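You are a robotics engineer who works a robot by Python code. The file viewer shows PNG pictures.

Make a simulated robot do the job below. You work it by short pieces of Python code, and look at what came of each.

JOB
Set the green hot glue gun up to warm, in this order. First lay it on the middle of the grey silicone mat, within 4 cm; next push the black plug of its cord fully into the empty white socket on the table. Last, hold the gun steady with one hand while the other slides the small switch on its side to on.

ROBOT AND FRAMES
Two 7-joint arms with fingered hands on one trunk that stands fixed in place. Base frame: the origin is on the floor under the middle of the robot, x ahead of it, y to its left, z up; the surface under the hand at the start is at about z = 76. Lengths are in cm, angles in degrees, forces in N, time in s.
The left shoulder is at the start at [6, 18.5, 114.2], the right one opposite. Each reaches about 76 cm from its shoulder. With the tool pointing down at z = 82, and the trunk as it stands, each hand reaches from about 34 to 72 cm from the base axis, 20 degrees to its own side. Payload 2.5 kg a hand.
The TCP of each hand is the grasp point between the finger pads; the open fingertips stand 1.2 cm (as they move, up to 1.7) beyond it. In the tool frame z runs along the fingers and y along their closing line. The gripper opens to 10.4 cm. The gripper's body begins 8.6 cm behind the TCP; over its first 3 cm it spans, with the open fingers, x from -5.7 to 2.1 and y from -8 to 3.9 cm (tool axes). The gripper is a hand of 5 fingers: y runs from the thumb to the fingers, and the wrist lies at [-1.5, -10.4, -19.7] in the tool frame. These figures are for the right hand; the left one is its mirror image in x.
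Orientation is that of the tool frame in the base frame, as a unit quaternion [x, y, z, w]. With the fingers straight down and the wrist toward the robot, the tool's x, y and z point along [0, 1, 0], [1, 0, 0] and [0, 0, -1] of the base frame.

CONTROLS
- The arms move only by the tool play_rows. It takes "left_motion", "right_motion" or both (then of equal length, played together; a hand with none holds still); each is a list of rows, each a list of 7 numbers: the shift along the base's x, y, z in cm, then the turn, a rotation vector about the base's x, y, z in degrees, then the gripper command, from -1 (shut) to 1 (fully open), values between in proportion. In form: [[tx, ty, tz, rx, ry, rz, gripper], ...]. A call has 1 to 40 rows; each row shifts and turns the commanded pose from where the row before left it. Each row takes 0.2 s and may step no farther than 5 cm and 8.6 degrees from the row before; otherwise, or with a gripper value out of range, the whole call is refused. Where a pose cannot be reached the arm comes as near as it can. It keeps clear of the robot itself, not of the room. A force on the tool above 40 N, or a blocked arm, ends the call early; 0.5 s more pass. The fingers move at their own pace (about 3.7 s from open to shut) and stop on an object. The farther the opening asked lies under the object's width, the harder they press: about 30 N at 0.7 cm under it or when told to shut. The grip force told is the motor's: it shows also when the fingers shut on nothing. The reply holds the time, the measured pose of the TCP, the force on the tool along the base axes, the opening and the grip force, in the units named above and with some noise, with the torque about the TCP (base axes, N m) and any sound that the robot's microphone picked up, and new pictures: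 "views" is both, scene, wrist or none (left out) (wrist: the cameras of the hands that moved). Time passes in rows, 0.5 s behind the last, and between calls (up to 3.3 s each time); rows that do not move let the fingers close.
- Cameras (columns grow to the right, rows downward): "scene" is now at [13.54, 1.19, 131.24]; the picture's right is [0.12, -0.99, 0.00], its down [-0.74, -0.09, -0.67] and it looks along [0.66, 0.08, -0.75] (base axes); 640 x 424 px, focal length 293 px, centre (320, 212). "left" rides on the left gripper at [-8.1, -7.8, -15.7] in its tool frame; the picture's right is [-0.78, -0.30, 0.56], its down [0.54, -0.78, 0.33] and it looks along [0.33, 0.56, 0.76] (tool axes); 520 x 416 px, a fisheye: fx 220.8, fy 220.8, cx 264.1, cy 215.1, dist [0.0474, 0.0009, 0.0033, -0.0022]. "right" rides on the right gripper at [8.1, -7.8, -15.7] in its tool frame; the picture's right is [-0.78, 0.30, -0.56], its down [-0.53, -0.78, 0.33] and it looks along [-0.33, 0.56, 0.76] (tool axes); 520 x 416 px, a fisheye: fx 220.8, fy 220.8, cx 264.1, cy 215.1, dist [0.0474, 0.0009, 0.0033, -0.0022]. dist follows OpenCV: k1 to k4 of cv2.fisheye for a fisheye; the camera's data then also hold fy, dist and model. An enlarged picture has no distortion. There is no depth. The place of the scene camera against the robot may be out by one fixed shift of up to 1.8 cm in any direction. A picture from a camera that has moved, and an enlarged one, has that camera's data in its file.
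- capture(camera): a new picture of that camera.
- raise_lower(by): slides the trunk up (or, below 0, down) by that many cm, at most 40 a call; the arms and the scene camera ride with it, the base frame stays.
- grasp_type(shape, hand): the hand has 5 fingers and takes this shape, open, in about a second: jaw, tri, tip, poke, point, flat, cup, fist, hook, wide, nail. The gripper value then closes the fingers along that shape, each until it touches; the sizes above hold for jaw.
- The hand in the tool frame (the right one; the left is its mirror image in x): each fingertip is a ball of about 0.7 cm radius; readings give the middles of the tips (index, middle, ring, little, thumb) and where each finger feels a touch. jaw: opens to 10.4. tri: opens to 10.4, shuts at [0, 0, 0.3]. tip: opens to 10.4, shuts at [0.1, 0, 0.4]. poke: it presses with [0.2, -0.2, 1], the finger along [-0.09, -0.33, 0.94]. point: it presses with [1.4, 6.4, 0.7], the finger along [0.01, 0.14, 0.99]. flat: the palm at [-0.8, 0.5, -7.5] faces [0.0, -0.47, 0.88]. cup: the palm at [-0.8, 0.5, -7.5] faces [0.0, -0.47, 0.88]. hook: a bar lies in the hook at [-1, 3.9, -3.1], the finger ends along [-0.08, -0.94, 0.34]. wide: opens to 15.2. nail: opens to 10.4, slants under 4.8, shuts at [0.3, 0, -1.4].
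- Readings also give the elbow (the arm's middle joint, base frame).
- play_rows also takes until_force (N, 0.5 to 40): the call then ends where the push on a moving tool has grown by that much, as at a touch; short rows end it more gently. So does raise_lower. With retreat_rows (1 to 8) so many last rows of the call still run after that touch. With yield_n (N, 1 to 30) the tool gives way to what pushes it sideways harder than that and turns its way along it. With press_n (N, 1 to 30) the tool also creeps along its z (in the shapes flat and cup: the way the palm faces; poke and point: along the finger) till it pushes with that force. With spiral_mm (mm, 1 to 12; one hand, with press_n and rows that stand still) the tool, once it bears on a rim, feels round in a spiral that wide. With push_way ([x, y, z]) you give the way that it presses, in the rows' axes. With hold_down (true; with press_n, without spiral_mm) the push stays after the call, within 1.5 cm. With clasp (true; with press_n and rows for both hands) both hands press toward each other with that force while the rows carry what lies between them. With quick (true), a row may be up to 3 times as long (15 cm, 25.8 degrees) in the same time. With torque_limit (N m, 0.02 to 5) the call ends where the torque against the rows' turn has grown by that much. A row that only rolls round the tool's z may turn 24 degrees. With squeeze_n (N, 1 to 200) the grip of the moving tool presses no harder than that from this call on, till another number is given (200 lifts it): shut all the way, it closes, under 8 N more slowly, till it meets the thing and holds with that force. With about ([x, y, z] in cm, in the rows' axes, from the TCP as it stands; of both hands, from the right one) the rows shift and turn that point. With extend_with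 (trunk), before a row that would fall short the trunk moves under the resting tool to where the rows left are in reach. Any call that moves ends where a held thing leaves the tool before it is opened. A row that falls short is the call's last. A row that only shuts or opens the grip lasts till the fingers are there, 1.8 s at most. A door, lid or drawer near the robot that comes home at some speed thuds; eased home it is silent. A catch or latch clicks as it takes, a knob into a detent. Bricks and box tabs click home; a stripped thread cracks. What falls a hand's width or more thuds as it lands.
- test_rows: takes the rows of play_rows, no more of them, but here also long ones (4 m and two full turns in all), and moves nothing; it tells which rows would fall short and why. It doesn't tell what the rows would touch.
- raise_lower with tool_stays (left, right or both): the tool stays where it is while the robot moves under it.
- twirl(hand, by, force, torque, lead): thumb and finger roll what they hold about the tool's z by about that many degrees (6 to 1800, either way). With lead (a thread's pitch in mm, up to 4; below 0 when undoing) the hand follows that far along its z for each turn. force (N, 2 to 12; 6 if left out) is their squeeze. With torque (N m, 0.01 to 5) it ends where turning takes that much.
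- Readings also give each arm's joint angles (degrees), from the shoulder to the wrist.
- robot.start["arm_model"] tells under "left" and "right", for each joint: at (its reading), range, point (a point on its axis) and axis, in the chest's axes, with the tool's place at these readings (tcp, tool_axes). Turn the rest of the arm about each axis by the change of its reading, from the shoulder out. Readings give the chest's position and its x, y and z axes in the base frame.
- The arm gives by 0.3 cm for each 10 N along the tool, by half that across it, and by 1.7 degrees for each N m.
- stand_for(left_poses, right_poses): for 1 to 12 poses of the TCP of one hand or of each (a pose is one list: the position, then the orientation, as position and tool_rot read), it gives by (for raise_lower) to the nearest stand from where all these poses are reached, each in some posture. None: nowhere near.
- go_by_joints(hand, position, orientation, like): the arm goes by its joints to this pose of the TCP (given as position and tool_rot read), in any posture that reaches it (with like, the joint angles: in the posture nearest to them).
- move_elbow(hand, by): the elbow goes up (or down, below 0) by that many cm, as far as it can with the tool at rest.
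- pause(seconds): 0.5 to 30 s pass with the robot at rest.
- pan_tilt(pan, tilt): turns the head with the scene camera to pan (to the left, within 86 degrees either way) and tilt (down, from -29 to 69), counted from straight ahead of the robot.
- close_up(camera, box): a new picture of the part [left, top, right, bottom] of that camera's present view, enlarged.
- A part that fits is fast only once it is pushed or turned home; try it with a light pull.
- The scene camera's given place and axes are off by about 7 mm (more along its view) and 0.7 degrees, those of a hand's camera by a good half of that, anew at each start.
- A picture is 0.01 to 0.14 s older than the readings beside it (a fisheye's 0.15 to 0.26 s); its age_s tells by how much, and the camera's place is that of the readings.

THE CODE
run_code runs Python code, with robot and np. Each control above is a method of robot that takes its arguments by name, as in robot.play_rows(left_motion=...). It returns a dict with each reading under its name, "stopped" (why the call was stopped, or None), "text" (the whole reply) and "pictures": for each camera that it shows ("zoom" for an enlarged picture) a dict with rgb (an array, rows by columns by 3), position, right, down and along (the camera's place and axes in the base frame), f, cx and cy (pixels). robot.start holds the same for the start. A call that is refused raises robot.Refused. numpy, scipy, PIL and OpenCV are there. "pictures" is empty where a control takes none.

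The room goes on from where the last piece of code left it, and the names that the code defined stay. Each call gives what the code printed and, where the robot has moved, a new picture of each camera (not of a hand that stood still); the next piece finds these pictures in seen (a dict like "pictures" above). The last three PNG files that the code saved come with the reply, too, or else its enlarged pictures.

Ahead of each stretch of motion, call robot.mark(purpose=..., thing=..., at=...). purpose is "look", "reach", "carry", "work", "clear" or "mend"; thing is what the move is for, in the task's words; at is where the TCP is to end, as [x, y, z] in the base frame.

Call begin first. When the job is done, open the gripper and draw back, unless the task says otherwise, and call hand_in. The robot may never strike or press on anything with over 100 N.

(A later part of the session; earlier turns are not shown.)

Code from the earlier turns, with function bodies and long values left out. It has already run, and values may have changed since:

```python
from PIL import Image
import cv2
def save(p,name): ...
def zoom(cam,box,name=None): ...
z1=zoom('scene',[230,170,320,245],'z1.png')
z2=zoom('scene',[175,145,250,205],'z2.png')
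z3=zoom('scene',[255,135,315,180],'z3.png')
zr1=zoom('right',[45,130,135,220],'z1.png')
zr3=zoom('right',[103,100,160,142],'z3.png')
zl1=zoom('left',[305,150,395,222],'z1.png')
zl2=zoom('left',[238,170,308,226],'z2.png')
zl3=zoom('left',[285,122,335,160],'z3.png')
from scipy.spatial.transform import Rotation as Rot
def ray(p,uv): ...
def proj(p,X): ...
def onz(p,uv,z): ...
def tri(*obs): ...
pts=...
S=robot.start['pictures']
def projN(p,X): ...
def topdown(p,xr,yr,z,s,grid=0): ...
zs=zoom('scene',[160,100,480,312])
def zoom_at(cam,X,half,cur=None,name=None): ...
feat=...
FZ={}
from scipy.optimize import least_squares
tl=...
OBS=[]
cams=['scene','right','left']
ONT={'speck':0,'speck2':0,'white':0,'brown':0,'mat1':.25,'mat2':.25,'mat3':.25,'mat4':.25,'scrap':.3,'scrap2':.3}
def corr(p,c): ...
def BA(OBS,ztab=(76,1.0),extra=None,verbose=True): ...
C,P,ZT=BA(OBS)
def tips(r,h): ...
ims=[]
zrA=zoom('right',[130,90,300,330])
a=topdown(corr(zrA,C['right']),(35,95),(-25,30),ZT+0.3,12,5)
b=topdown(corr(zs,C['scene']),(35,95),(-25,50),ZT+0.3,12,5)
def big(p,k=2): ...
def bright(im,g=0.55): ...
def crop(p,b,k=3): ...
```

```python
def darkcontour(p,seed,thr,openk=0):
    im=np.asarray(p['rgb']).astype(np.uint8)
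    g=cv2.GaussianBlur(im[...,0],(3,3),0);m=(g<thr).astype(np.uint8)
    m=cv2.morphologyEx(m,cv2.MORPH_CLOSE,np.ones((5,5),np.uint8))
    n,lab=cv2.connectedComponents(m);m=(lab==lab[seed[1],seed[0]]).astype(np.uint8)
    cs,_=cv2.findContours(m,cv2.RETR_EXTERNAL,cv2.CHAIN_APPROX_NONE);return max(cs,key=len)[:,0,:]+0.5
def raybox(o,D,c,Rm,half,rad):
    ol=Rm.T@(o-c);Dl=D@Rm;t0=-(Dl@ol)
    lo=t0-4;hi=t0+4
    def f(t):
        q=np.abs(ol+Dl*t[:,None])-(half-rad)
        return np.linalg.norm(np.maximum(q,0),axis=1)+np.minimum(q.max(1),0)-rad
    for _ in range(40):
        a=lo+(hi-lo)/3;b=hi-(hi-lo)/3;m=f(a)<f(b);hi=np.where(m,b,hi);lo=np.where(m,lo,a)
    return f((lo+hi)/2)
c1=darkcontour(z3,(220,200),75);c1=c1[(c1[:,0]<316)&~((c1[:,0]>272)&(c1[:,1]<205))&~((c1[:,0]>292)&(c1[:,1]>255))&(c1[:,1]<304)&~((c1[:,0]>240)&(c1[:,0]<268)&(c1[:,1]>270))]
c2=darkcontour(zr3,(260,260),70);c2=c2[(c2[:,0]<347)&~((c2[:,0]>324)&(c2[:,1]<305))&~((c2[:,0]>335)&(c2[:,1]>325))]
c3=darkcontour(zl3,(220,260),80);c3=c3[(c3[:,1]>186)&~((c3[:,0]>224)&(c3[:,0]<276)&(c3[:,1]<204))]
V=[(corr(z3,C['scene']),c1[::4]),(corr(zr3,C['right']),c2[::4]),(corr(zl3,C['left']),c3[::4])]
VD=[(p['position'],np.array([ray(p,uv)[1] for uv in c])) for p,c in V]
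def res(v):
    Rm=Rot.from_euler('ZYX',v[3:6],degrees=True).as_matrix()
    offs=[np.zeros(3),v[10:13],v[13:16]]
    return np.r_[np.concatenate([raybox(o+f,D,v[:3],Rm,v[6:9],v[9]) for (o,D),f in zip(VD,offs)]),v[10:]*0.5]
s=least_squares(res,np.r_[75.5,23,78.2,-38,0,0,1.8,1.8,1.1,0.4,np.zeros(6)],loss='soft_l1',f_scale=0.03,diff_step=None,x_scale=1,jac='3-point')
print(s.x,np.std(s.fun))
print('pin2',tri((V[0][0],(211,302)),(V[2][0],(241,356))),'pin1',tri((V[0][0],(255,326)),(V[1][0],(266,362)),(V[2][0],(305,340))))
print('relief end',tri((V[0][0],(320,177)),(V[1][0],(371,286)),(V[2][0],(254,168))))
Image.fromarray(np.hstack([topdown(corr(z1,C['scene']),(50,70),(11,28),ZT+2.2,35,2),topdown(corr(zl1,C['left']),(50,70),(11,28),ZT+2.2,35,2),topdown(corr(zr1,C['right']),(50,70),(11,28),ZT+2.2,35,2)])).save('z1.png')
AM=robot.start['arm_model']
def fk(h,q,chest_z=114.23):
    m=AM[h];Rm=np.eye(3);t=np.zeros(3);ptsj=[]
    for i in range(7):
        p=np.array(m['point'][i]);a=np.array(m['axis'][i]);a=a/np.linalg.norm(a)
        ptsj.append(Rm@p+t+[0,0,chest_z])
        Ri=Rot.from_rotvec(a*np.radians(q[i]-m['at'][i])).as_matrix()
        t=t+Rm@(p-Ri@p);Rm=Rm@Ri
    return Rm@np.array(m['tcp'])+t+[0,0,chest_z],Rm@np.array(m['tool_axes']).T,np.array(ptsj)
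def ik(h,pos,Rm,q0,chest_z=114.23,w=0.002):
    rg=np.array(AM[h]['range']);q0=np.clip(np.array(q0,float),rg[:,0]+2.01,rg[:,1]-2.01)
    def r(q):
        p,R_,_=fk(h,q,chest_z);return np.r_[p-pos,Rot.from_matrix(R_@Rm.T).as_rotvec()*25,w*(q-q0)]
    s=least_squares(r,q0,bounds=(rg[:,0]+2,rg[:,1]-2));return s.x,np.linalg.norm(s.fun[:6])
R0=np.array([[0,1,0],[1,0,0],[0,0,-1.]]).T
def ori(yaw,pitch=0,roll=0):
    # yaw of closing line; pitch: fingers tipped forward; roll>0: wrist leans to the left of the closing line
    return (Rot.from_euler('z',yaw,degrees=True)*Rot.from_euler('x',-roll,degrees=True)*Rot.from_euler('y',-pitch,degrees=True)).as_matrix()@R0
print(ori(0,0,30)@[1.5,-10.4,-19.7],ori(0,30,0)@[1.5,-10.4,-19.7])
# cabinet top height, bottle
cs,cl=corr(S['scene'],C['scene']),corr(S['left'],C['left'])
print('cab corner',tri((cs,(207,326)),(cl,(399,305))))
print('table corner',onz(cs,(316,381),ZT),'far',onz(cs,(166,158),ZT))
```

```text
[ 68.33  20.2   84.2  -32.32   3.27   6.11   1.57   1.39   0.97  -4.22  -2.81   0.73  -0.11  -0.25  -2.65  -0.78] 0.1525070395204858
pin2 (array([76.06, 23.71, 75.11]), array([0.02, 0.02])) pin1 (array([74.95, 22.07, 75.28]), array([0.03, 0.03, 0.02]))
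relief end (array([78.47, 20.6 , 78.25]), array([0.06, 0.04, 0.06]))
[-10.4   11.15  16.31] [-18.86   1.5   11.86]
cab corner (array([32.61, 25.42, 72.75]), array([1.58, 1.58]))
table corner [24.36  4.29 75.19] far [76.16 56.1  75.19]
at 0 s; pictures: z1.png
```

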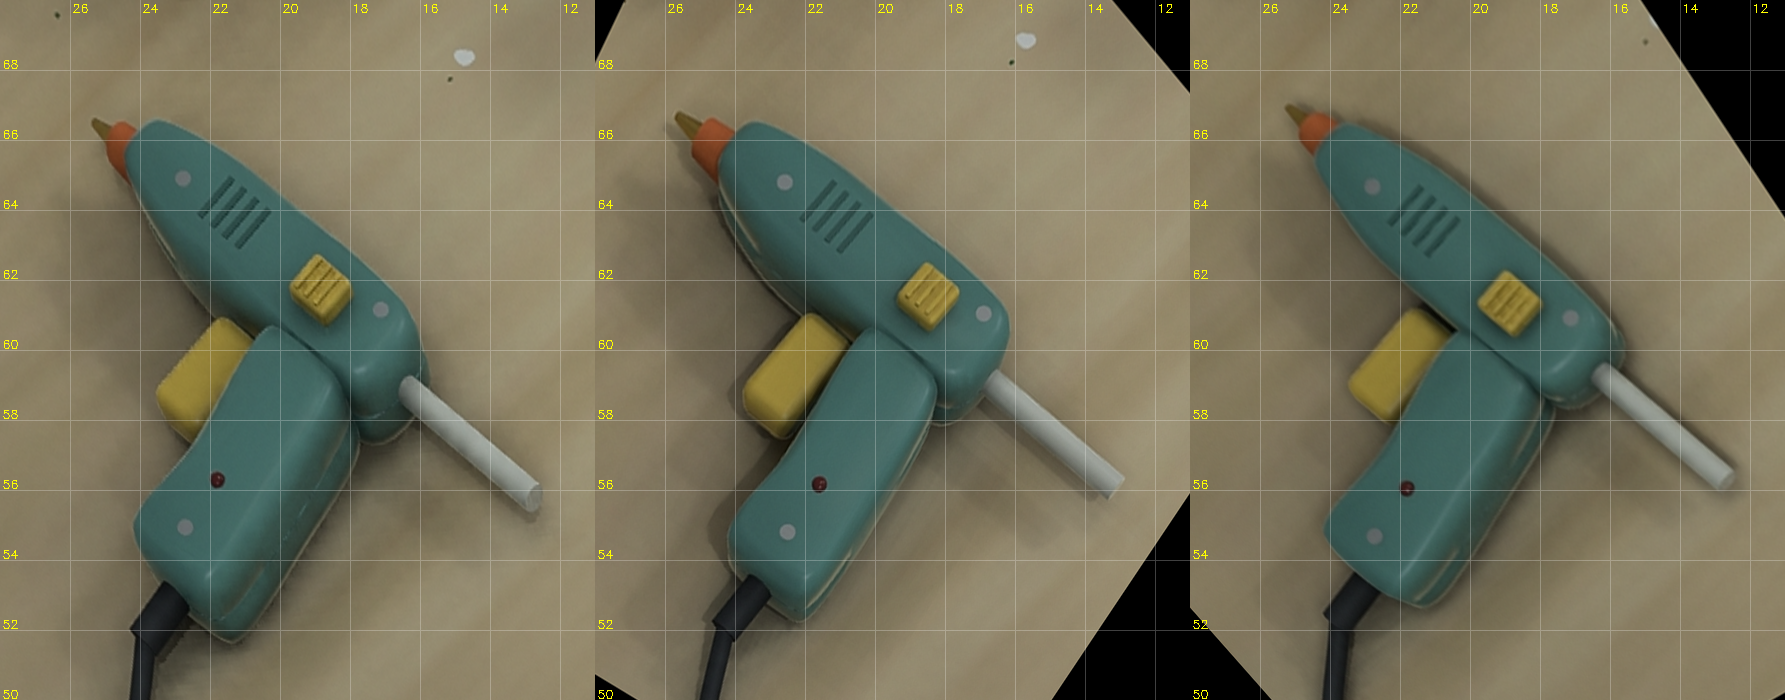

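```python
def unc(L,ox,b): return np.array([((u-ox)/2+b[0],v/2+b[1]) for u,v in L])
c1=unc([(47,190),(49,225),(51,262),(60,283),(100,309),(150,339),(190,362),(207,366),(230,358),(300,321),(350,295),(378,277),(386,255),(386,210),(385,172),(300,108),(262,85),(232,72),(205,79),(150,106),(90,137),(58,157)],0,(120,120))
c2=unc([(515,195),(517,160),(523,131),(545,121),(600,125),(680,130),(740,135),(768,146),(790,180),(848,295),(845,325),(833,360),(812,368),(750,367),(660,366),(618,364),(594,350),(560,290),(530,235)],480,(160,160))
c3=unc([(1030,335),(1042,280),(1058,215),(1072,162),(1095,141),(1140,129),(1280,94),(1303,104),(1325,145),(1346,190),(1346,225),(1328,305),(1310,385),(1292,402),(1240,415),(1160,433),(1105,442),(1080,432),(1055,395),(1035,362)],960,(120,140))
V=[(corr(z3,C['scene']),c1),(corr(zr3,C['right']),c2),(corr(zl3,C['left']),c3)]
VD=[(p['position'],np.array([ray(p,uv)[1] for uv in c])) for p,c in V]
def res(v):
    Rm=Rot.from_euler('ZYX',v[3:6],degrees=True).as_matrix()
    offs=[-v[10:13]-v[13:16],v[10:13],v[13:16]]
    return np.r_[np.concatenate([raybox(o+f,D,v[:3],Rm,v[6:9],v[9]) for (o,D),f in zip(VD,offs)]),np.ravel(offs)*0.5]
s=least_squares(res,np.r_[75.5,23,78.2,-38,0,0,1.8,1.8,1.1,0.4,np.zeros(6)],jac='3-point')
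print(s.x,np.std(s.fun))
zcab=zoom('scene',[60,170,290,420],'z1.png')
Image.fromarray(np.hstack([topdown(corr(z2,C['scene']),(60,76),(31,46),78.68,40,2),topdown(corr(zl2,C['left']),(60,76),(31,46),78.68,40,2)])).save('z2.png')
```

```text
[ 75.66  22.65  78.27 -33.12   6.84   0.02   1.97   1.77   1.18   0.53  -0.01  -0.     0.01   0.01   0.01   0.01] 0.011378395088741246
at 0 s; pictures: z1.png, z2.png
```

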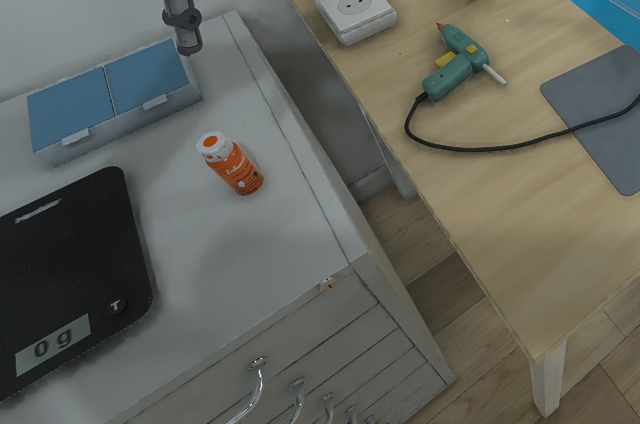

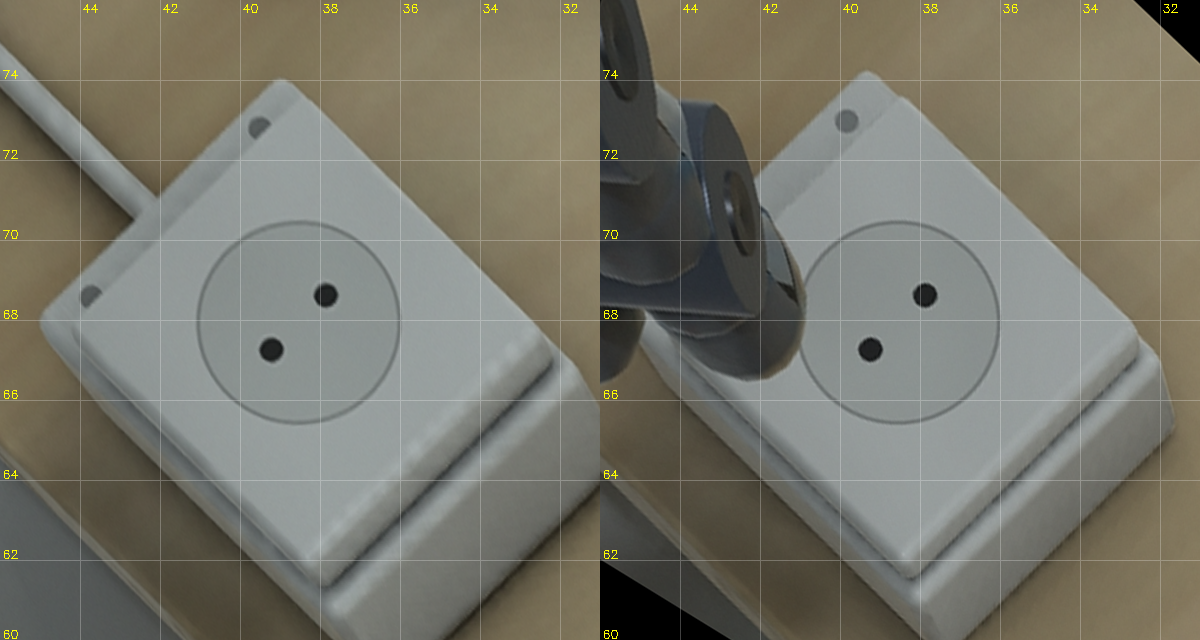

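```python
PLUG0=s.x.copy()
print('bottle base',tri((cs,(146,276)),(cl,(305,319))),'lock',tri((cs,(194,337)),(cl,(393,327))),'scale corner',tri((cs,(72,269)),(cl,(241,346))))
MAT=np.mean([P['mat%d'%i] for i in(1,2,3,4)],0);print('mat',MAT)
def quat(Rm): return Rot.from_matrix(Rm).as_quat().tolist()
keysL=[('gun',(55,22.2,76.7),ori(57)),('mat',(53.6,1,77),ori(-3)),('plug',(75.66,22.65,78.3),ori(55,5,45)),('high',(70,12,115),ori(20,5,45)),('rg1',(60,25,78.3),ori(0,5,45)),('rg2',(60,25,78.3),ori(0,5,-35)),('sock',(67.95,38.55,83),ori(-45,5,-38)),('sock',(67.95,38.55,80),ori(-45,5,-38)),('hold',(53.6,1,77),ori(-3))]
keysR=[('cord',(54.5,-3.7,76.7),ori(40)),('cord2',(61.5,5,78),ori(40,15)),('wait',(50,-22,88),ori(50,20)),('poke',(52,-5.5,79),ori(60,25))]
from scipy.spatial.transform import Slerp
def walk(h,keys,cz,q=None,p0=None,Ra=None):
    q=np.array(AM[h]['at']) if q is None else np.array(q)
    p0,Ra,_=fk(h,q,cz)
    for n,p,Rb in keys:
        sl=Slerp([0,1],Rot.from_matrix([Ra,Rb]));worst=0
        for t in np.linspace(0.125,1,8):
            q,e=ik(h,p0+(np.array(p)-p0)*t,sl(t).as_matrix(),q,cz);worst=max(worst,e)
        J=fk(h,q,cz)[2];print(h,n,'err %.2f worst %.2f'%(e,worst),np.round(q),'elbow',np.round(J[3]),'wrist',np.round(J[5]),'d %.1f'%np.linalg.norm(J[5]-J[1]))
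        p0,Ra=np.array(p,float),Rb
for cz in(100,):
    walk('left',keysL,cz);walk('right',keysR,cz)
r=robot.stand_for(left_poses=[list(map(float,p))+quat(Rm) for n,p,Rm in keysL],right_poses=[list(map(float,p))+quat(Rm) for n,p,Rm in keysR]);print(r['text'])
```

```text
bottle base (array([39.35, 42.64, 74.16]), array([0.03, 0.03])) lock (array([29.93, 27.87, 71.88]), array([0.82, 0.82])) scale corner (array([38.88, 60.37, 74.14]), array([0.73, 0.73]))
mat [54.84 -3.78 75.45]
left gun err 0.00 worst 0.00 [  54.   21.  -38.   83.    7. -112.   76.] elbow [28. 27. 86.] wrist [48. 14. 96.] d 42.4
left mat err 0.00 worst 0.00 [ 56.  11. -49.  90.  22. -93.  46.] elbow [29. 22. 86.] wrist [43.  3. 97.] d 40.5
left plug err 0.00 worst 0.00 [ 65.  10. -27.  33.  -0. -42.  91.] elbow [31. 22. 90.] wrist [57. 21. 90.] d 51.9
left high err 1.41 worst 1.41 [115.   4. -18.   9.  35. -66.  39.] elbow [ 30.  20. 113.] wrist [ 52.  21. 126.] d 53.2
left rg1 err 4.07 worst 5.24 [ 75.  26.  17.   4.  49. -71. -29.] elbow [30. 31. 96.] wrist [52. 42. 90.] d 53.1
left rg2 err 8.49 worst 8.73 [ 83.  -5. -24.   4. -17. -62.   8.] elbow [33. 15. 99.] wrist [59. 13. 95.] d 53.1
left sock err 1.92 worst 8.72 [  87.   24.   23.    4.   17.  -53. -100.] elbow [ 30.  30. 101.] wrist [54. 41. 99.] d 53.1
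left sock err 1.81 worst 1.91 [  83.   24.   30.    4.   14.  -50. -103.] elbow [30. 30. 99.] wrist [54. 41. 96.] d 53.1
left hold err 9.78 worst 10.16 [ 87. -21. -63.   4.  48. -70.  24.] elbow [ 31.   7. 100.] wrist [55. -2. 98.] d 53.1
right cord err 0.00 worst 0.00 [  74.   30.  -73.   84. -112.   61. -168.] elbow [ 30. -30.  94.] wrist [ 47. -12.  96.] d 42.2
right cord2 err 0.00 worst 0.00 [  74.   15.  -73.   65. -118.   43. -170.] elbow [ 32. -24.  93.] wrist [51. -6. 94.] d 46.9
right wait err 7.24 worst 7.24 [ 139.   68. -145.  117.  -94.   18. -170.] elbow [ 15. -43. 107.] wrist [ 35. -29. 101.] d 31.2
right poke err 0.00 worst 6.56 [ 109.   42. -134.   93. -160.  -16. -105.] elbow [ 26. -35. 105.] wrist [ 44. -22.  92.] d 39.3
by: None
at 0 s; pictures: scene
```

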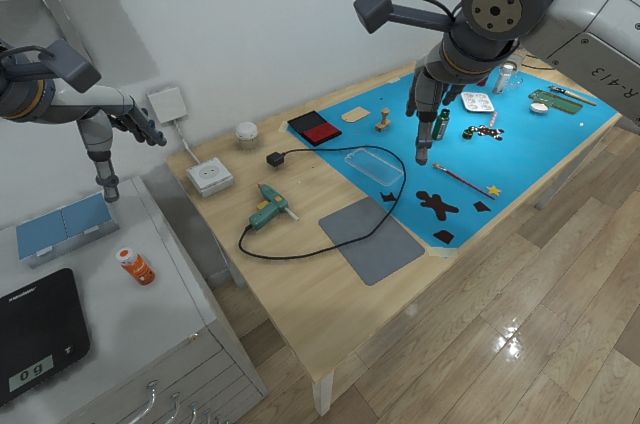

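```python
def ik(h,pos,Rm,q0,chest_z=114.23,w=0.002):
    rg=np.array(AM[h]['range']);rg[3,0]=10;q0=np.clip(np.array(q0,float),rg[:,0]+2.01,rg[:,1]-2.01)
    def r(q):
        p,R_,_=fk(h,q,chest_z);return np.r_[p-pos,Rot.from_matrix(R_@Rm.T).as_rotvec()*25,w*(q-q0)]
    s=least_squares(r,q0,bounds=(rg[:,0]+2,rg[:,1]-2));return s.x,np.linalg.norm(s.fun[:6])
walk('left',keysL,100)
def sf(h,p,Rm):
    r=robot.stand_for(**{h+'_poses':[list(map(float,p))+quat(Rm)]});return r.get('by')
def wr(h,p,Rm): return np.array(p)+Rm@[1.5 if h=='left' else -1.5,-10.45,-19.72]
for n,p,Rm in keysL: print(n,sf('left',p,Rm),np.linalg.norm((wr('left',p,Rm)-[6,18.5,0])[:2]))
for n,p,Rm in keysR: print(n,sf('right',p,Rm))
for a in [(57,0,45),(57,0,50),(57,0,55),(52,10,35),(52,10,40),(52,10,45),(52,10,50),(50,15,45)]:
    p=(75.66,22.65,78.3);Rm=ori(*a);print(a,sf('left',p,Rm),np.linalg.norm((wr('left',p,Rm)-[6,18.5,0])[:2]),wr('left',p,Rm))
```

```text
left gun err 0.00 worst 0.00 [  54.   21.  -38.   83.    7. -112.   76.] elbow [28. 27. 86.] wrist [48. 14. 96.] d 42.4
left mat err 0.00 worst 0.00 [ 56.  11. -49.  90.  22. -93.  46.] elbow [29. 22. 86.] wrist [43.  3. 97.] d 40.5
left plug err 0.00 worst 0.00 [ 65.  10. -27.  33.  -0. -42.  91.] elbow [31. 22. 90.] wrist [57. 21. 90.] d 51.9
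left high err 1.43 worst 1.43 [114.   5. -19.  12.  36. -67.  40.] elbow [ 30.  20. 113.] wrist [ 52.  21. 126.] d 53.1
left rg1 err 0.00 worst 0.00 [ 44.  29.   2.  61.  66. -72.   2.] elbow [24. 32. 84.] wrist [48. 39. 90.] d 47.7
left rg2 err 0.00 worst 0.00 [ 53.  25. -42.  83.   3. -87.  14.] elbow [27. 29. 86.] wrist [48. 15. 95.] d 42.3
left sock err 0.00 worst 0.00 [ 68.  37. -29.  43.  63. -55. -74.] elbow [27. 34. 93.] wrist [52. 40. 99.] d 50.8
left sock err 0.00 worst 0.00 [ 65.  36. -29.  42.  64. -51. -77.] elbow [27. 34. 92.] wrist [52. 40. 96.] d 50.9
left hold err 0.00 worst 0.00 [ 49.   3. -38.  90.  11. -96.  36.] elbow [27. 19. 83.] wrist [43.  3. 97.] d 40.5
gun -20.0 42.26445538537768
mat -10.0 40.32232063790203
plug None 51.040374368254284
high 10.0 47.790878698916636
rg1 -20.0 46.756247603201
rg2 -20.0 41.97959028596488
sock None 50.74354771534256
sock None 50.74354771534256
hold -10.0 40.32232063790203
cord -10.0
cord2 -20.0
wait 0.0
poke -10.0
(57, 0, 45) None 51.50747517483277 [57.38 22.06 91.18]
(57, 0, 50) None 50.659929775185525 [56.49 22.64 89.83]
(57, 0, 55) -20.0 49.91662810781411 [55.7  23.15 88.38]
(52, 10, 35) None 52.291004787048216 [58.29 18.82 91.86]
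(52, 10, 40) None 51.40267808003686 [57.39 19.52 90.82]
(52, 10, 45) None 50.5971724397605 [56.57 20.16 89.69]
(52, 10, 50) -20.0 49.8785778572238 [55.83 20.74 88.47]
(50, 15, 45) -30.0 50.22949370754889 [56.23 19.12 88.8 ]
at 0 s; pictures: scene
```

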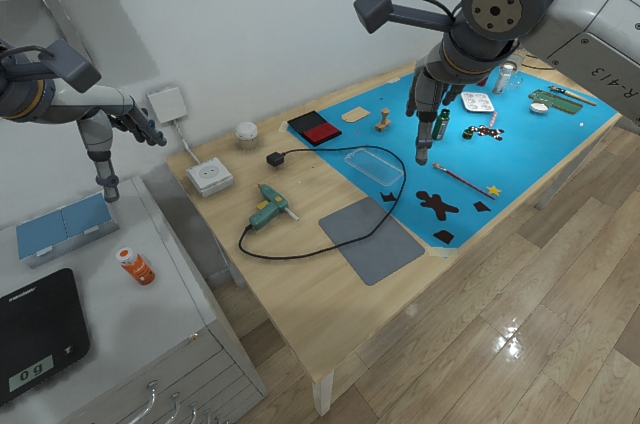

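```python
st=robot.start
def pose(h,r=None):
    r=r or st
    return np.array(r[h+'_position'],float),Rot.from_quat(r[h+'_tool_rot']).as_matrix()
def row(p0,Ra,p1,Rb,g): return [float(x) for x in np.r_[np.array(p1)-p0,np.degrees(Rot.from_matrix(Rb@Ra.T).as_rotvec()),g]]
p0,Ra=pose('left')
Rb=ori(52,10,40)
w=np.array([6+49,19.5,114.2]);p1=w-Rb@[1.5,-10.45,-19.72]
r=robot.test_rows(left_motion=[row(p0,Ra,p1,Rb,1)]+[[0.5,0,0,0,0,0,1]]*10)
print(r['text']);print(r.keys())
```

```text
left hand would fall short: row 10, 11 (row 10: the arm is stretched; short by 0.4 cm and 0.0 degrees; no clear posture reaches the last pose from here; with extend_with the robot looks for a place from which the rows are in reach)
left fingertips at the last pose, as now bent (base frame): [[81.8, 27.1, 102.6], [80.9, 28.0, 101.5], [79.7, 29.0, 100.7], [77.5, 29.9, 101.1], [75.3, 17.6, 100.8]]
dict_keys(['stopped', 'text', 'left hand would fall short', 'left fingertips at the last pose, as now bent (base frame)', 'pictures'])
at 0 s; pictures: scene
```

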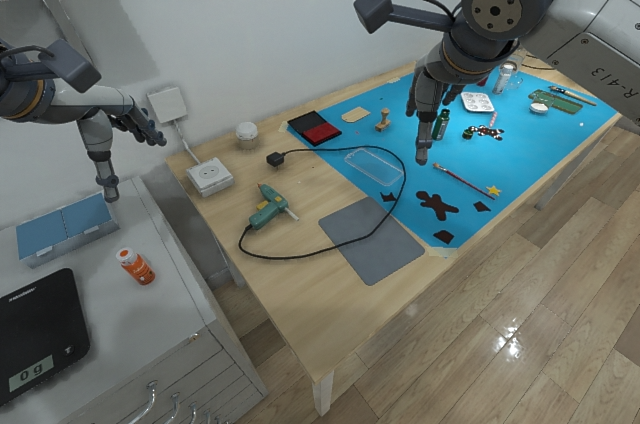

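```python
def rows_for(h,keys,dz=0,g=0):
    p0,Ra=pose(h);out=[]
    for p,Rb in keys:
        p=np.array(p,float)+[0,0,dz];out.append(row(p0,Ra,p,Rb,g));p0,Ra=p,Rb
    return out
L0=(pose('left')[0]-[0,0,14],pose('left')[1])
wait=((52,-22,88),ori(25,20,-25))
KR=[((58.3,-5.7,81),ori(42)),((58.3,-5.7,76.7),ori(42)),((62,-3,80),ori(40,6)),((65.7,0.3,77.2),ori(40,12)),((62,-4,85),ori(35,15)),wait,wait,wait,wait,wait,((52.3,-5.8,79.3),ori(30,20,-35))]
KL=[L0]*5+[((55,22.2,85),ori(57)),((55,22.2,76.9),ori(57)),((55,18,84),ori(45)),((53.3,0.5,77.1),ori(3)),((53.3,0.5,77.1),ori(3,0,20)),((53.3,0.5,77.1),ori(3,0,20))]
r=robot.test_rows(left_motion=rows_for('left',KL,14),right_motion=rows_for('right',KR,14));print(r['text'])
KL2=KL[5:9]+[((54,2,86),ori(3)),((72,22,86),ori(52,10,42)),((75.66,22.65,78.3),ori(52,10,42)),((72,14,100),ori(40,10,42)),((67,12,112),ori(25,10,42)),((60,25,78.3),ori(0,5,42)),((60,25,78.3),ori(0,5,-35)),((67.95,38.55,83),ori(-45,5,-35)),((67.95,38.55,80),ori(-45,5,-35))]
r=robot.test_rows(left_motion=rows_for('left',KL2,14),right_motion=rows_for('right',[wait]*len(KL2),14));print(r['text'])
```

```text
right hand would fall short: row 1, 2, 3, 4, 5, 6, 7, 8, 9, 10 (row 1: joint 7 at its end (1 is at the shoulder); short by 1.2 cm and 4.0 degrees; another posture of the arm reaches the last pose; with extend_with the robot looks for a place from which the rows are in reach)
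left fingertips at the last pose, as now bent (base frame): [[59.1, 0.1, 91.0], [59.1, 1.6, 90.4], [59.1, 3.4, 90.2], [58.7, 5.4, 91.4], [47.4, 0.1, 90.9]]
right fingertips at the last pose, as now bent (base frame): [[57.4, -3.5, 95.0], [58.2, -4.6, 94.0], [58.8, -6.0, 93.3], [59.2, -8.4, 93.9], [46.9, -7.5, 91.5]]
right hand would fall short: row 1, 2, 3, 4 (row 1: joint 7 at its end (1 is at the shoulder); short by 0.7 cm and 2.0 degrees; another posture of the arm reaches the last pose; with extend_with the robot looks for a place from which the rows are in reach)
left fingertips at the last pose, as now bent (base frame): [[71.6, 34.0, 93.8], [72.7, 34.9, 94.7], [73.6, 35.7, 96.0], [73.3, 36.1, 98.4], [64.1, 42.9, 93.4]]
right fingertips at the last pose, as now bent (base frame): [[57.1, -19.8, 103.8], [57.9, -21.2, 103.0], [58.5, -22.8, 102.6], [58.6, -25.0, 103.6], [46.7, -23.5, 100.0]]
at 0 s; pictures: scene
```

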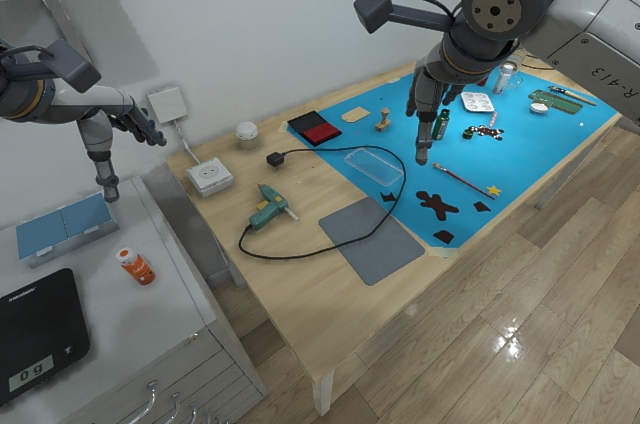

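```python
pR=np.array([58.3,-5.7,98.]);RR=ori(50)
best=None
for q0 in ([80,30,-60,80,40,-70,20],[90,29,-69,85,59,-70,10],[60,25,-45,80,20,-90,40]):
    q,e=ik('right',pR,RR,q0);J=fk('right',q)[2]
    qa=np.array(AM['right']['at']);path=np.array([fk('right',qa+(q-qa)*t)[0] for t in np.linspace(0,1,7)])
    print(np.round(q),e,J[3]);print(path)
q,e=ik('right',pR,RR,[80,30,-60,80,40,-70,20]);qlike=q
walk('right',[('cord',(58.3,-5.7,76.7),ori(50)),('cord2',(65.7,0.3,77.2),ori(40,12)),('wait',(52,-22,88),ori(50,20)),('poke',(52.3,-5.8,79.3),ori(75,25))],100.2,q)
```

```text
[ 75.  20. -51.  64.  71. -77. -16.] 0.0012455055776431868 [ 31.29 -26.44 108.72]
[[ 52.61  -7.15 104.94]
 [ 47.97   7.56 110.23]
 [ 48.8   11.87 125.17]
 [ 59.25   4.04 134.39]
 [ 70.54  -6.62 126.96]
 [ 70.78  -9.85 109.4 ]
 [ 58.3   -5.7   98.  ]]
[ 80.  24. -62.  64.  80. -71. -15.] 0.0011082684958924772 [ 31.24 -27.66 110.75]
[[ 52.61  -7.15 104.94]
 [ 47.6    7.08 109.31]
 [ 48.42  11.94 123.28]
 [ 58.98   5.37 132.24]
 [ 70.26  -4.77 125.51]
 [ 70.52  -8.83 108.9 ]
 [ 58.3   -5.7   98.  ]]
[ 68.  13. -33.  64.  56. -86. -21.] 0.001560859798908137 [ 31.27 -23.66 105.98]
[[ 52.61  -7.15 104.94]
 [ 48.41   8.44 111.84]
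 [ 48.98  11.85 128.4 ]
 [ 59.11   1.93 138.03]
 [ 70.54  -9.66 129.41]
 [ 70.99 -11.6  110.22]
 [ 58.3   -5.7   98.  ]]
right cord err 0.00 worst 0.00 [ 67.  21. -52.  64.  69. -69. -19.] elbow [ 30. -27.  91.] wrist [ 53. -15.  96.] d 47.0
right cord2 err 0.00 worst 0.00 [ 70.   7. -51.  43.  63. -50. -18.] elbow [ 32. -20.  92.] wrist [ 56. -10.  94.] d 50.8
right wait err 0.00 worst 0.00 [ 52.  56. -28.  90.  97. -68. -32.] elbow [ 19. -41.  92.] wrist [ 43. -36. 103.] d 40.4
right poke err 0.00 worst 0.00 [ 51.  32. -37.  77.  99. -67. -55.] elbow [ 25. -32.  87.] wrist [ 49. -23.  93.] d 44.1
at 0 s; pictures: none, as the robot has not moved
```

```python
def tr(h,keys,dz=0,g=0):
    r=robot.test_rows(**{h+'_motion':rows_for(h,keys,dz,g)});return r.get(h+' hand would fall short',r['text'][:80])
for y in(30,35):
  for dz in (0,14):
    K=[((58.3,-5.7,81),ori(y)),((58.3,-5.7,76.7),ori(y)),((62,-3,80),ori(y,8)),((65.7,0.3,77.2),ori(y-3,12,-5))]
    print(y,dz,tr('right',K,dz))
for a in [(0,20,0),(10,20,0),(20,20,-20),(30,20,-30),(40,20,-35),(50,20,-40),(40,10,-30),(50,10,-35),(50,0,-30),(60,0,-35),(70,0,-40)]:
    print(a,tr('right',[((50,-15,88),ori(*a)),((52.3,-5.8,79.3),ori(*a))],14))
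```

```text
30 0 row 4 (row 4: joint 7 at its end (1 is at the shoulder); short by 2.4 cm and 3.0 degrees; another posture of the arm reaches the last pose; with extend_with the robot looks for a place from which the rows are in reach)
30 14 every row is in reach
right fingertips at the last pose, as now bent (base frame
35 0 row 3, 4 (row 3: joint 7 at its end (1 is at the shoulder); short by 2.6 cm and 4.0 degrees; the last pose is in reach with the trunk moved by -5.0 cm; with extend_with the robot looks for a place from which the rows are in reach)
35 14 row 4 (row 4: joint 7 at its end (1 is at the shoulder); short by 2.4 cm and 3.0 degrees; another posture of the arm reaches the last pose; with extend_with the robot looks for a place from which the rows are in reach)
(0, 20, 0) every row is in reach
right fingertips at the last pose, as now bent (base frame
(10, 20, 0) every row is in reach
right fingertips at the last pose, as now bent (base frame
(20, 20, -20) every row is in reach
right fingertips at the last pose, as now bent (base frame
(30, 20, -30) every row is in reach
right fingertips at the last pose, as now bent (base frame
(40, 20, -35) row 1, 2 (row 1: joint 7 at its end (1 is at the shoulder); short by 1.1 cm and 6.0 degrees; another posture of the arm reaches the last pose; with extend_with the robot looks for a place from which the rows are in reach)
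(50, 20, -40) row 1, 2 (row 1: joint 7 at its end (1 is at the shoulder); short by 2.2 cm and 16.0 degrees; another posture of the arm reaches the last pose; with extend_with the robot looks for a place from which the rows are in reach)
(40, 10, -30) row 1, 2 (row 1: joint 7 at its end (1 is at the shoulder); short by 1.3 cm and 7.0 degrees; another posture of the arm reaches the last pose; with extend_with the robot looks for a place from which the rows are in reach)
(50, 10, -35) row 1, 2 (row 1: joint 7 at its end (1 is at the shoulder); short by 2.5 cm and 16.0 degrees; another posture of the arm reaches the last pose; with extend_with the robot looks for a place from which the rows are in reach)
(50, 0, -30) row 1, 2 (row 1: joint 7 at its end (1 is at the shoulder); short by 2.7 cm and 18.0 degrees; another posture of the arm reaches the last pose; with extend_with the robot looks for a place from which the rows are in reach)
(60, 0, -35) row 1, 2 (row 1: joint 7 at its end (1 is at the shoulder); short by 3.6 cm and 29.0 degrees; another posture of the arm reaches the last pose; with extend_with the robot looks for a place from which the rows are in reach)
(70, 0, -40) row 1, 2 (row 1: joint 7 at its end (1 is at the shoulder); short by 4.3 cm and 39.0 degrees; no clear posture reaches the last pose from here; it does with the tool turned by [8.0, -25.0, -14.0] degrees about the base axes; with extend_with the robot looks for a place from which the rows are in reach)
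at 0 s; pictures: scene
```

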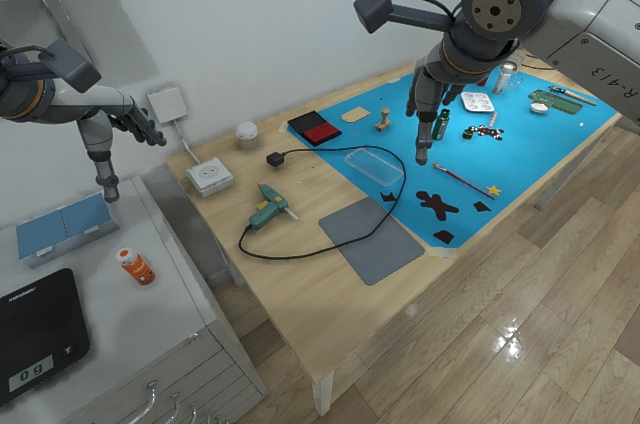

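```python
robot.mark(purpose='reach',thing='green hot glue gun',at=[42.7,31.7,89.2])
st=robot.grasp_type(shape='tri',hand='left')
st=robot.raise_lower(by=-14)
print(st['text'])
```

```text
time_s: 3.1
left_position: [42.81, 31.63, 89.23]
left_tool_rot: [0.706, 0.708, 0.0, 0.0]
left_wrist_force: [1.0, -0.5, 0.0]
left_moment: [-0.03, -0.02, 0.03]
left_opening: 10.21
left_gripper_force: 0.0
left_shape: tri
left_fingertips: [[-0.79, 5.88, 0.31], [0.9, 5.92, 0.4], [2.57, -0.77, -5.51], [3.58, -0.84, -6.24], [-0.01, -5.96, 0.2]]
left_joint angles: [37.4, 59.7, -0.8, 116.4, 62.3, -102.8, 23.7]
left_elbow: [16.17, 41.82, 90.89]
right_position: [52.6, -7.18, 91.09]
right_tool_rot: [0.707, 0.707, 0.0, 0.0]
right_wrist_force: [0.6, -0.2, -0.3]
right_moment: [-0.02, -0.01, -0.03]
right_opening: 10.36
right_gripper_force: 0.1
right_shape: jaw
right_fingertips: [[0.72, 5.74, 0.36], [-1.07, 5.88, 0.41], [-2.77, 5.81, 0.03], [-4.38, 5.74, -1.94], [0.03, -5.88, 0.17]]
right_joint angles: [90.7, 29.1, -69.0, 94.6, -121.0, 93.4, -121.4]
right_elbow: [30.58, -30.09, 101.24]
trunk travel left (down, up): [-39.7, 54.3]
chest position: [-0.01, -0.11, 100.24]
chest axes: [[1.0, 0.0, 0.0], [0.0, 1.0, 0.0], [0.0, 0.0, 1.0]]
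head pan, tilt: [7.1, 48.2]
at 3 s; pictures: scene, right, left
```

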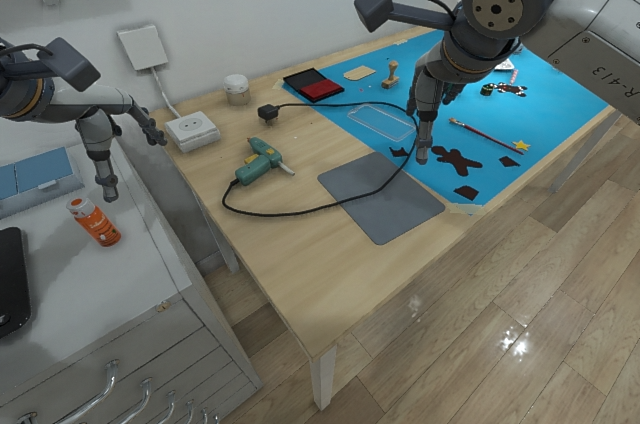

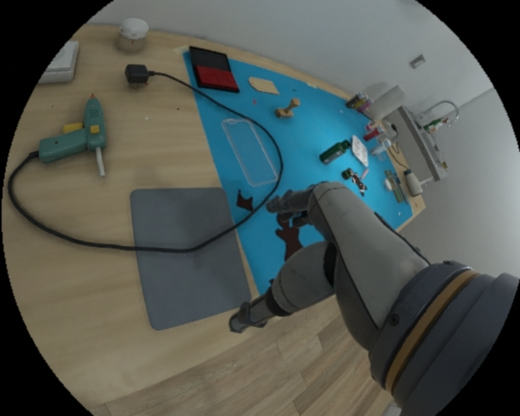

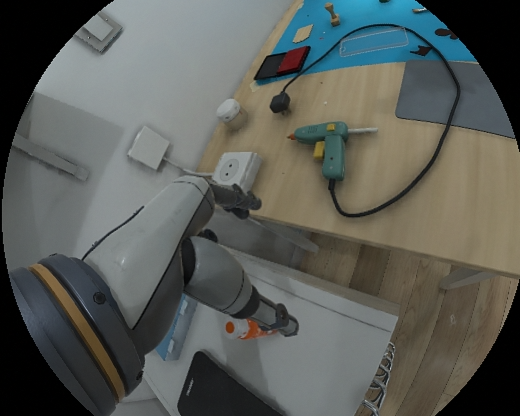

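```python
def patch(p,X,hw,s=40): return topdown(p,(X[0]-hw,X[0]+hw),(X[1]-hw,X[1]+hw),X[2],s)
def blob(p,X,kind,hw=0.9,s=50):
    im=patch(p,X,hw,s).astype(np.float32)
    if im.min(axis=2).min()<1 and (im.sum(2)==0).mean()>0.02: return None,im
    f={'dark':-im.mean(2),'white':im[...,2],'screw':im[...,0]-0.6*im[...,1],'led':im[...,0]-im[...,1]}[kind]
    g=cv2.GaussianBlur(f,(0,0),0.12*s)-cv2.GaussianBlur(f,(0,0),0.3*s)
    m=int(0.25*s);gg=g[m:-m,m:-m];v,u=np.unravel_index(gg.argmax(),gg.shape);v+=m;u+=m
    r=int(0.42*s);yy,xx=np.mgrid[:f.shape[0],:f.shape[1]];d=np.hypot(yy-v,xx-u)
    bg=np.median(f[(d>r*0.9)&(d<r*1.1)]);pk=np.percentile(f[d<0.2*s],85)
    w=((f>(bg+pk)/2)&(d<r)).astype(float)
    if w.sum()==0: return None,im
    u,v=(w*xx).sum()/w.sum(),(w*yy).sum()/w.sum()
    im=im.copy();cv2.drawMarker(im,(int(round(u)),int(round(v))),(255,0,255),0,8,1)
    return tuple(proj(p,[X[0]+hw-v/s,X[1]+hw-u/s,X[2]])),im
KIND={'screw_front':'screw','screw_back':'screw','screw_handle':'screw','led':'led','speck':'dark','brown':'dark','white':'white','holeL':'dark','holeR':'dark'}
def collect(camlist,names,view):
    out=[];rows=[]
    for cam in camlist:
        cur=robot.capture(camera=cam)['pictures'][cam];rw=[]
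        for n in names:
            u,v=proj(corr(cur,C[cam]),P[n]);H,W=cur['rgb'].shape[:2];im=np.zeros((90,90,3))
            if 8<u<W-8 and 8<v<H-8:
                try:
                    z=zoom_at(cam,P[n],16,corr(cur,C[cam]));uv,im=blob(corr(z,C[cam]),P[n],KIND[n])
                    z['view']=view
                    if uv: out.append((n,cam,z,uv,0.04))
                except robot.Refused as e: print(n,cam,e)
            rw.append(cv2.resize(im.astype(np.uint8),(120,120)))
        rows.append(np.hstack(rw))
    Image.fromarray(np.vstack(rows)).save('blobs.png');return out
new=collect(cams,list(KIND),1)
```

```text
at 3 s; pictures: blobs.png
```

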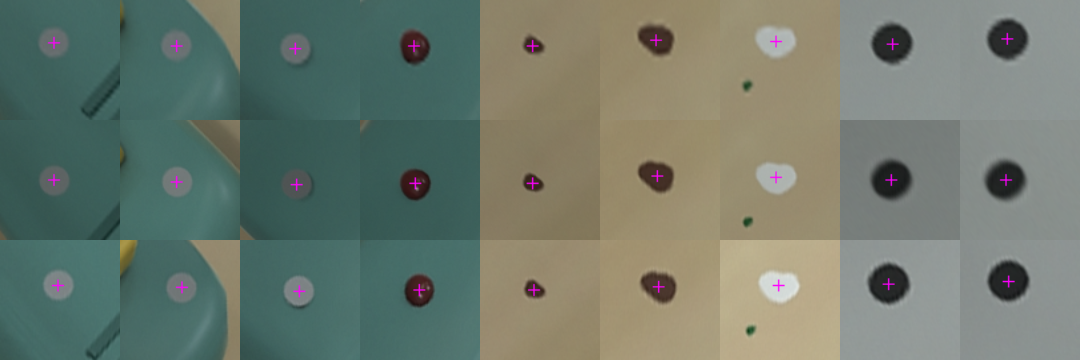

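```python
OBS+=new
def camray(p,uv):
    q=dict(p);q['right'],q['down'],q['along']=np.eye(3);return ray(q,uv)[1]
def BA(OBS,ztab=(76,1.0),verbose=True):
    names=sorted({o[0] for o in OBS});views=sorted({(o[1],o[2].get('view',0)) for o in OBS})
    X0=[tri(*[(o[2],o[3]) for o in OBS if o[0]==n])[0] for n in names]
    ni=np.array([names.index(o[0]) for o in OBS]);ci=np.array([cams.index(o[1]) for o in OBS]);vi=np.array([views.index((o[1],o[2].get('view',0))) for o in OBS])
    Rs=np.array([np.stack([o[2]['right'],o[2]['down'],o[2]['along']],1) for o in OBS]);Os=np.array([o[2]['position'] for o in OBS]);Ds=np.array([camray(o[2],o[3]) for o in OBS]);sg=np.array([o[4] for o in OBS])
    nn=3*len(names)
    def res(v):
        Cc=v[:18].reshape(3,6);zt=v[18];Pp=v[19:19+nn].reshape(-1,3);Vv=v[19+nn:].reshape(-1,6)
        c=Cc[ci]+Vv[vi];o=Os+np.einsum('nij,nj->ni',Rs,c[:,:3]);d=np.einsum('nij,nj->ni',Rs,Rot.from_rotvec(np.radians(c[:,3:])).apply(Ds));d/=np.linalg.norm(d,axis=1)[:,None]
        e=Pp[ni]-o;r=[((e-d*(e*d).sum(1)[:,None])/sg[:,None]).ravel()]
        r.append([(Pp[names.index(n)][2]-zt-h)/0.08 for n,h in ONT.items() if n in names])
        r+=[Cc[0]/[1.1,1.1,1.3,.5,.5,.5],(Cc[1:]/[.25,.25,.35,.28,.28,.28]).ravel(),[(zt-ztab[0])/ztab[1]],(Vv/[.05,.05,.05,.07,.07,.07]).ravel()]
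        return np.concatenate(r)
    s=least_squares(res,np.r_[np.zeros(18),76,np.ravel(X0),np.zeros(6*len(views))],loss='soft_l1',f_scale=2)
    sd=np.sqrt(np.diag(np.linalg.inv(s.jac.T@s.jac)));v=s.x
    C={c:v[6*i:6*i+6] for i,c in enumerate(cams)};P=dict(zip(names,v[19:19+nn].reshape(-1,3)))
    if verbose:
        print('cost',2*s.cost,'n',len(OBS),'zt',v[18],sd[18])
        for i,c in enumerate(cams): print(c,C[c],sd[6*i:6*i+6])
        for i,n in enumerate(names): print(n,P[n],sd[19+3*i:22+3*i])
    return C,P,v[18]
C,P,ZT=BA(OBS)
MAT=np.mean([P['mat%d'%i] for i in(1,2,3,4)],0);print('mat',MAT)
zrA=zoom('right',[110,110,300,340])
Image.fromarray(topdown(corr(zrA,C['right']),(40,80),(-20,20),ZT+0.5,20,2)).save('z1.png')
```

```text
cost 17.897527967317252 n 87 zt 75.66761248341606 0.31479180384775274
scene [-0.62  0.86  1.92 -0.71 -0.6   0.06] [0.26 0.26 0.3  0.19 0.2  0.17]
right [ 0.03 -0.19 -0.47 -0.13 -0.05  0.12] [0.2  0.21 0.27 0.18 0.18 0.18]
left [ 0.25 -0.01  0.04  0.17 -0.01 -0.13] [0.22 0.2  0.25 0.18 0.16 0.17]
brown [76.67 12.46 75.65] [0.33 0.25 0.32]
holeL [66.85 38.93 79.16] [0.3  0.27 0.31]
holeR [68.23 37.59 79.13] [0.31 0.27 0.31]
led [55.7  21.52 78.3 ] [0.26 0.22 0.3 ]
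mat1 [57.16  8.34 75.91] [0.27 0.23 0.32]
mat2 [42.3  -3.83 75.92] [0.25 0.24 0.32]
mat3 [ 52.06 -15.62  75.92] [0.28 0.27 0.32]
mat4 [66.9  -3.4  75.91] [0.3  0.25 0.32]
nozzle [67.09 25.59 76.95] [0.33 0.26 0.38]
pin [74.46 21.97 75.52] [0.37 0.26 0.39]
scrap [65.49 -6.85 75.97] [0.3  0.26 0.32]
scrap2 [ 54.3  -20.76  75.96] [0.29 0.3  0.32]
screw_back [60.45 16.93 78.31] [0.27 0.22 0.3 ]
screw_front [64.14 22.48 78.28] [0.28 0.23 0.31]
screw_handle [54.35 22.41 78.32] [0.26 0.22 0.3 ]
speck [61.23 29.81 75.67] [0.28 0.25 0.31]
speck2 [71.52 27.26 75.67] [0.31 0.26 0.32]
stick [56.22 12.93 77.06] [0.28 0.23 0.37]
switch [60.8  18.54 78.73] [0.3  0.24 0.36]
white [70.26 15.24 75.68] [0.3  0.24 0.32]
mat [54.61 -3.63 75.92]
at 3 s; pictures: z1.png
```

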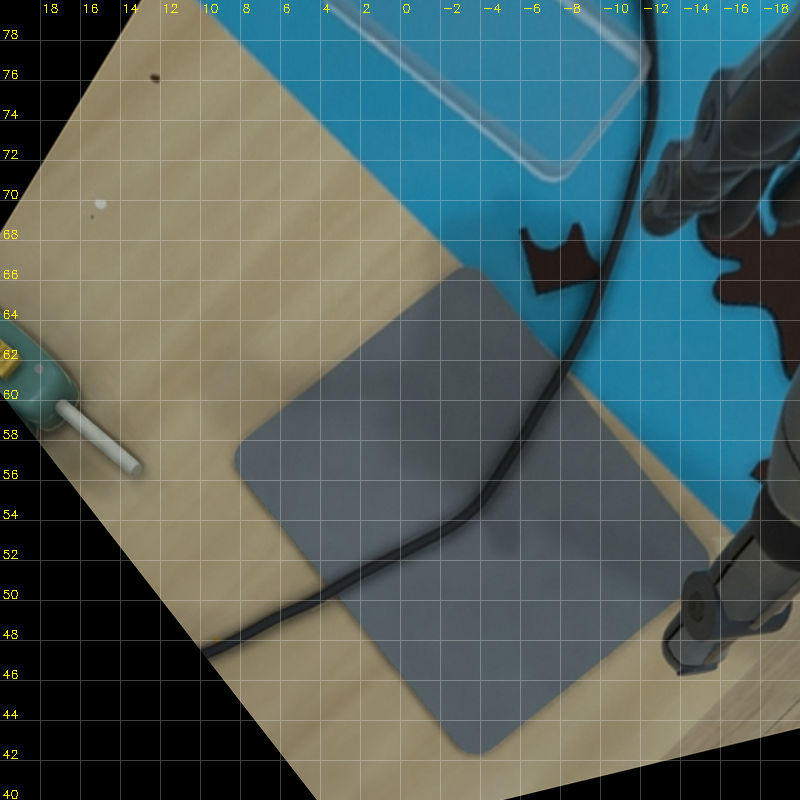

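```python
from scipy.interpolate import PchipInterpolator,CubicSpline
from scipy.spatial.transform import RotationSpline
def G(op): return float(np.clip(op/5.2-1,-1,1))
def path(h,keys,n=None,vmax=3.2,wmax=7.5,start=None):
    p0,Ra=start or pose(h);Ps=np.array([p0]+[k[0] for k in keys],float);Rs=Rot.from_matrix([Ra]+[k[1] for k in keys])
    d=[max(np.linalg.norm(Ps[i+1]-Ps[i])/vmax,np.degrees((Rs[i+1]*Rs[i].inv()).magnitude())/wmax,1e-3) for i in range(len(keys))]
    T=np.r_[0,np.cumsum(d)];fp=PchipInterpolator(T,Ps)
    Q=Rs.as_quat()
    for i in range(1,len(Q)):
        if Q[i]@Q[i-1]<0: Q[i]*=-1
    fq=PchipInterpolator(T,Q)
    N=n or int(np.ceil(T[-1]))+2
    while True:
        k=np.arange(N)+0.5;w=np.minimum(1,np.minimum(k,N-k)/2.0);t=np.r_[0,np.cumsum(w)]/w.sum()*T[-1]
        pp=fp(t);rr=Rot.from_quat(fq(t));dp=np.diff(pp,axis=0);dr=np.degrees((rr[1:]*rr[:-1].inv()).as_rotvec())
        if np.linalg.norm(dp,axis=1).max()<4.9 and np.linalg.norm(dr,axis=1).max()<8.5: break
        N+=1
    return np.c_[dp,dr]
def withg(m,g):
    g=np.broadcast_to(g,len(m));return [[float(x) for x in r]+[float(a)] for r,a in zip(m,g)]
LOG=[]
def show(h,r=None):
    r=r or st;p,Rm=pose(h,r);e=Rot.from_matrix(Rm@R0.T).as_euler('ZXY',degrees=True)
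    print(h,'t',r['time_s'],'stop:',r['stopped'],'pos',p,'ypr',np.array([e[0],-e[2],-e[1]]),'F',r[h+'_wrist_force'],'M',r[h+'_moment'],'open',r[h+'_opening'],'grip',r[h+'_gripper_force'],'\n  q',r[h+'_joint angles'],'elbow',r[h+'_elbow'],'tips',r[h+'_fingertips'])
    for k in r:
        if k not in robot.start and k!='pictures': print('  ',k,':',r[k])
def play(**kw):
    global st
    st=robot.play_rows(**kw);LOG.append(st)
    for h in('left','right'):
        if h+'_motion' in kw: show(h)
    return st
def go(h,keys,g,vmax=3.2,wmax=7.5,n=None,**kw):
    m=withg(path(h,keys,n,vmax,wmax),g)
    t=robot.test_rows(**{h+'_motion':m})
    if 'fall short' in t['text']: print(t['text']);raise RuntimeError('short')
    return play(**{h+'_motion':m},**kw)
robot.mark(purpose='reach',thing='cord of the glue gun, lying across the mat',at=[57.3,-5.55,77.3])
st=robot.grasp_type(shape='tip',hand='right')
go('right',[((57.0,-5.65,82.5),ori(28)),((57.3,-5.55,78.8),ori(31))],G(2.2),n=13);
```

```text
right t 7.2 stop: None pos [57.34 -5.62 78.7 ] ypr [31.18 -0.1   0.06] F [-0.1, 0.2, 0.4] M [-0.01, 0.0, 0.01] open 2.42 grip 0.2 
  q [76.3, 28.5, -71.8, 78.3, -114.9, 63.1, -162.5] elbow [29.99, -29.57, 95.32] tips [[-0.02, 1.72, 0.32], [-0.9, -0.36, -4.68], [-2.44, -0.7, -5.58], [-3.58, -0.81, -6.14], [-0.01, -1.84, 0.33]]
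   right joints allow a turn about the tool's z of : [100.0, 0.0]
at 7 s; pictures: scene, right
```

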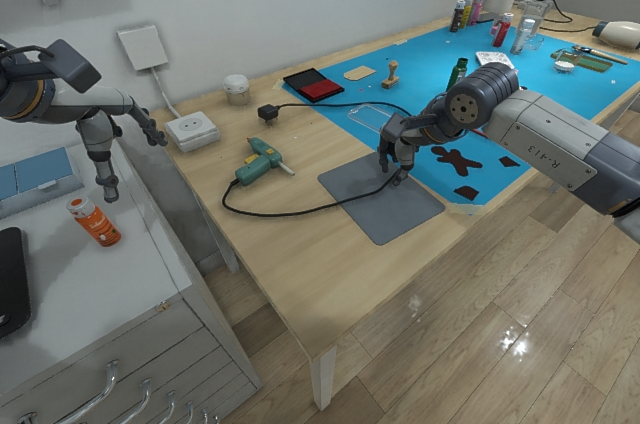

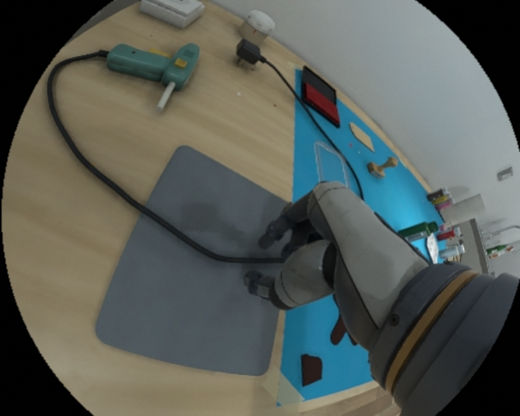

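```python
new=collect(['right'],list(KIND),2)
play(right_motion=[[0,0,-0.3,0,0,0,G(2.2)]]*3+[[0,0,-0.15,0,0,0,G(2.2)]]*10,until_force=2.5)
z=zoom_at('right',pose('right')[0],45,name='z1.png');z=zoom_at('scene',pose('right')[0]+[1,-1,0],24,name='z2.png')
```

```text
right t 9.5 stop: stopped in row 9 (right hand): the force on the tool changed by as much as was asked; the commanded pose now lies on the row's line, as far along as the tool got pos [57.38 -5.63 77.41] ypr [31.02 -0.   -0.  ] F [0.2, -0.4, 0.9] M [0.06, -0.02, 0.0] open 2.35 grip 0.1 
  q [75.0, 28.5, -72.4, 77.9, -115.7, 61.5, -162.4] elbow [30.04, -29.41, 94.46] tips [[-0.02, 1.72, 0.32], [-0.9, -0.36, -4.68], [-2.44, -0.7, -5.58], [-3.58, -0.81, -6.14], [-0.01, -1.84, 0.33]]
   right_touch : [[0.27, 1.96, 1.16], None, None, None, None]
   right joints allow a turn about the tool's z of : [100.0, 0.0]
   stopped in row 9 (right hand) : the force on the tool changed by as much as was asked; the commanded pose now lies on the row's line, as far along as the tool got
at 9 s; pictures: scene, right, blobs.png, z1.png, z2.png
```

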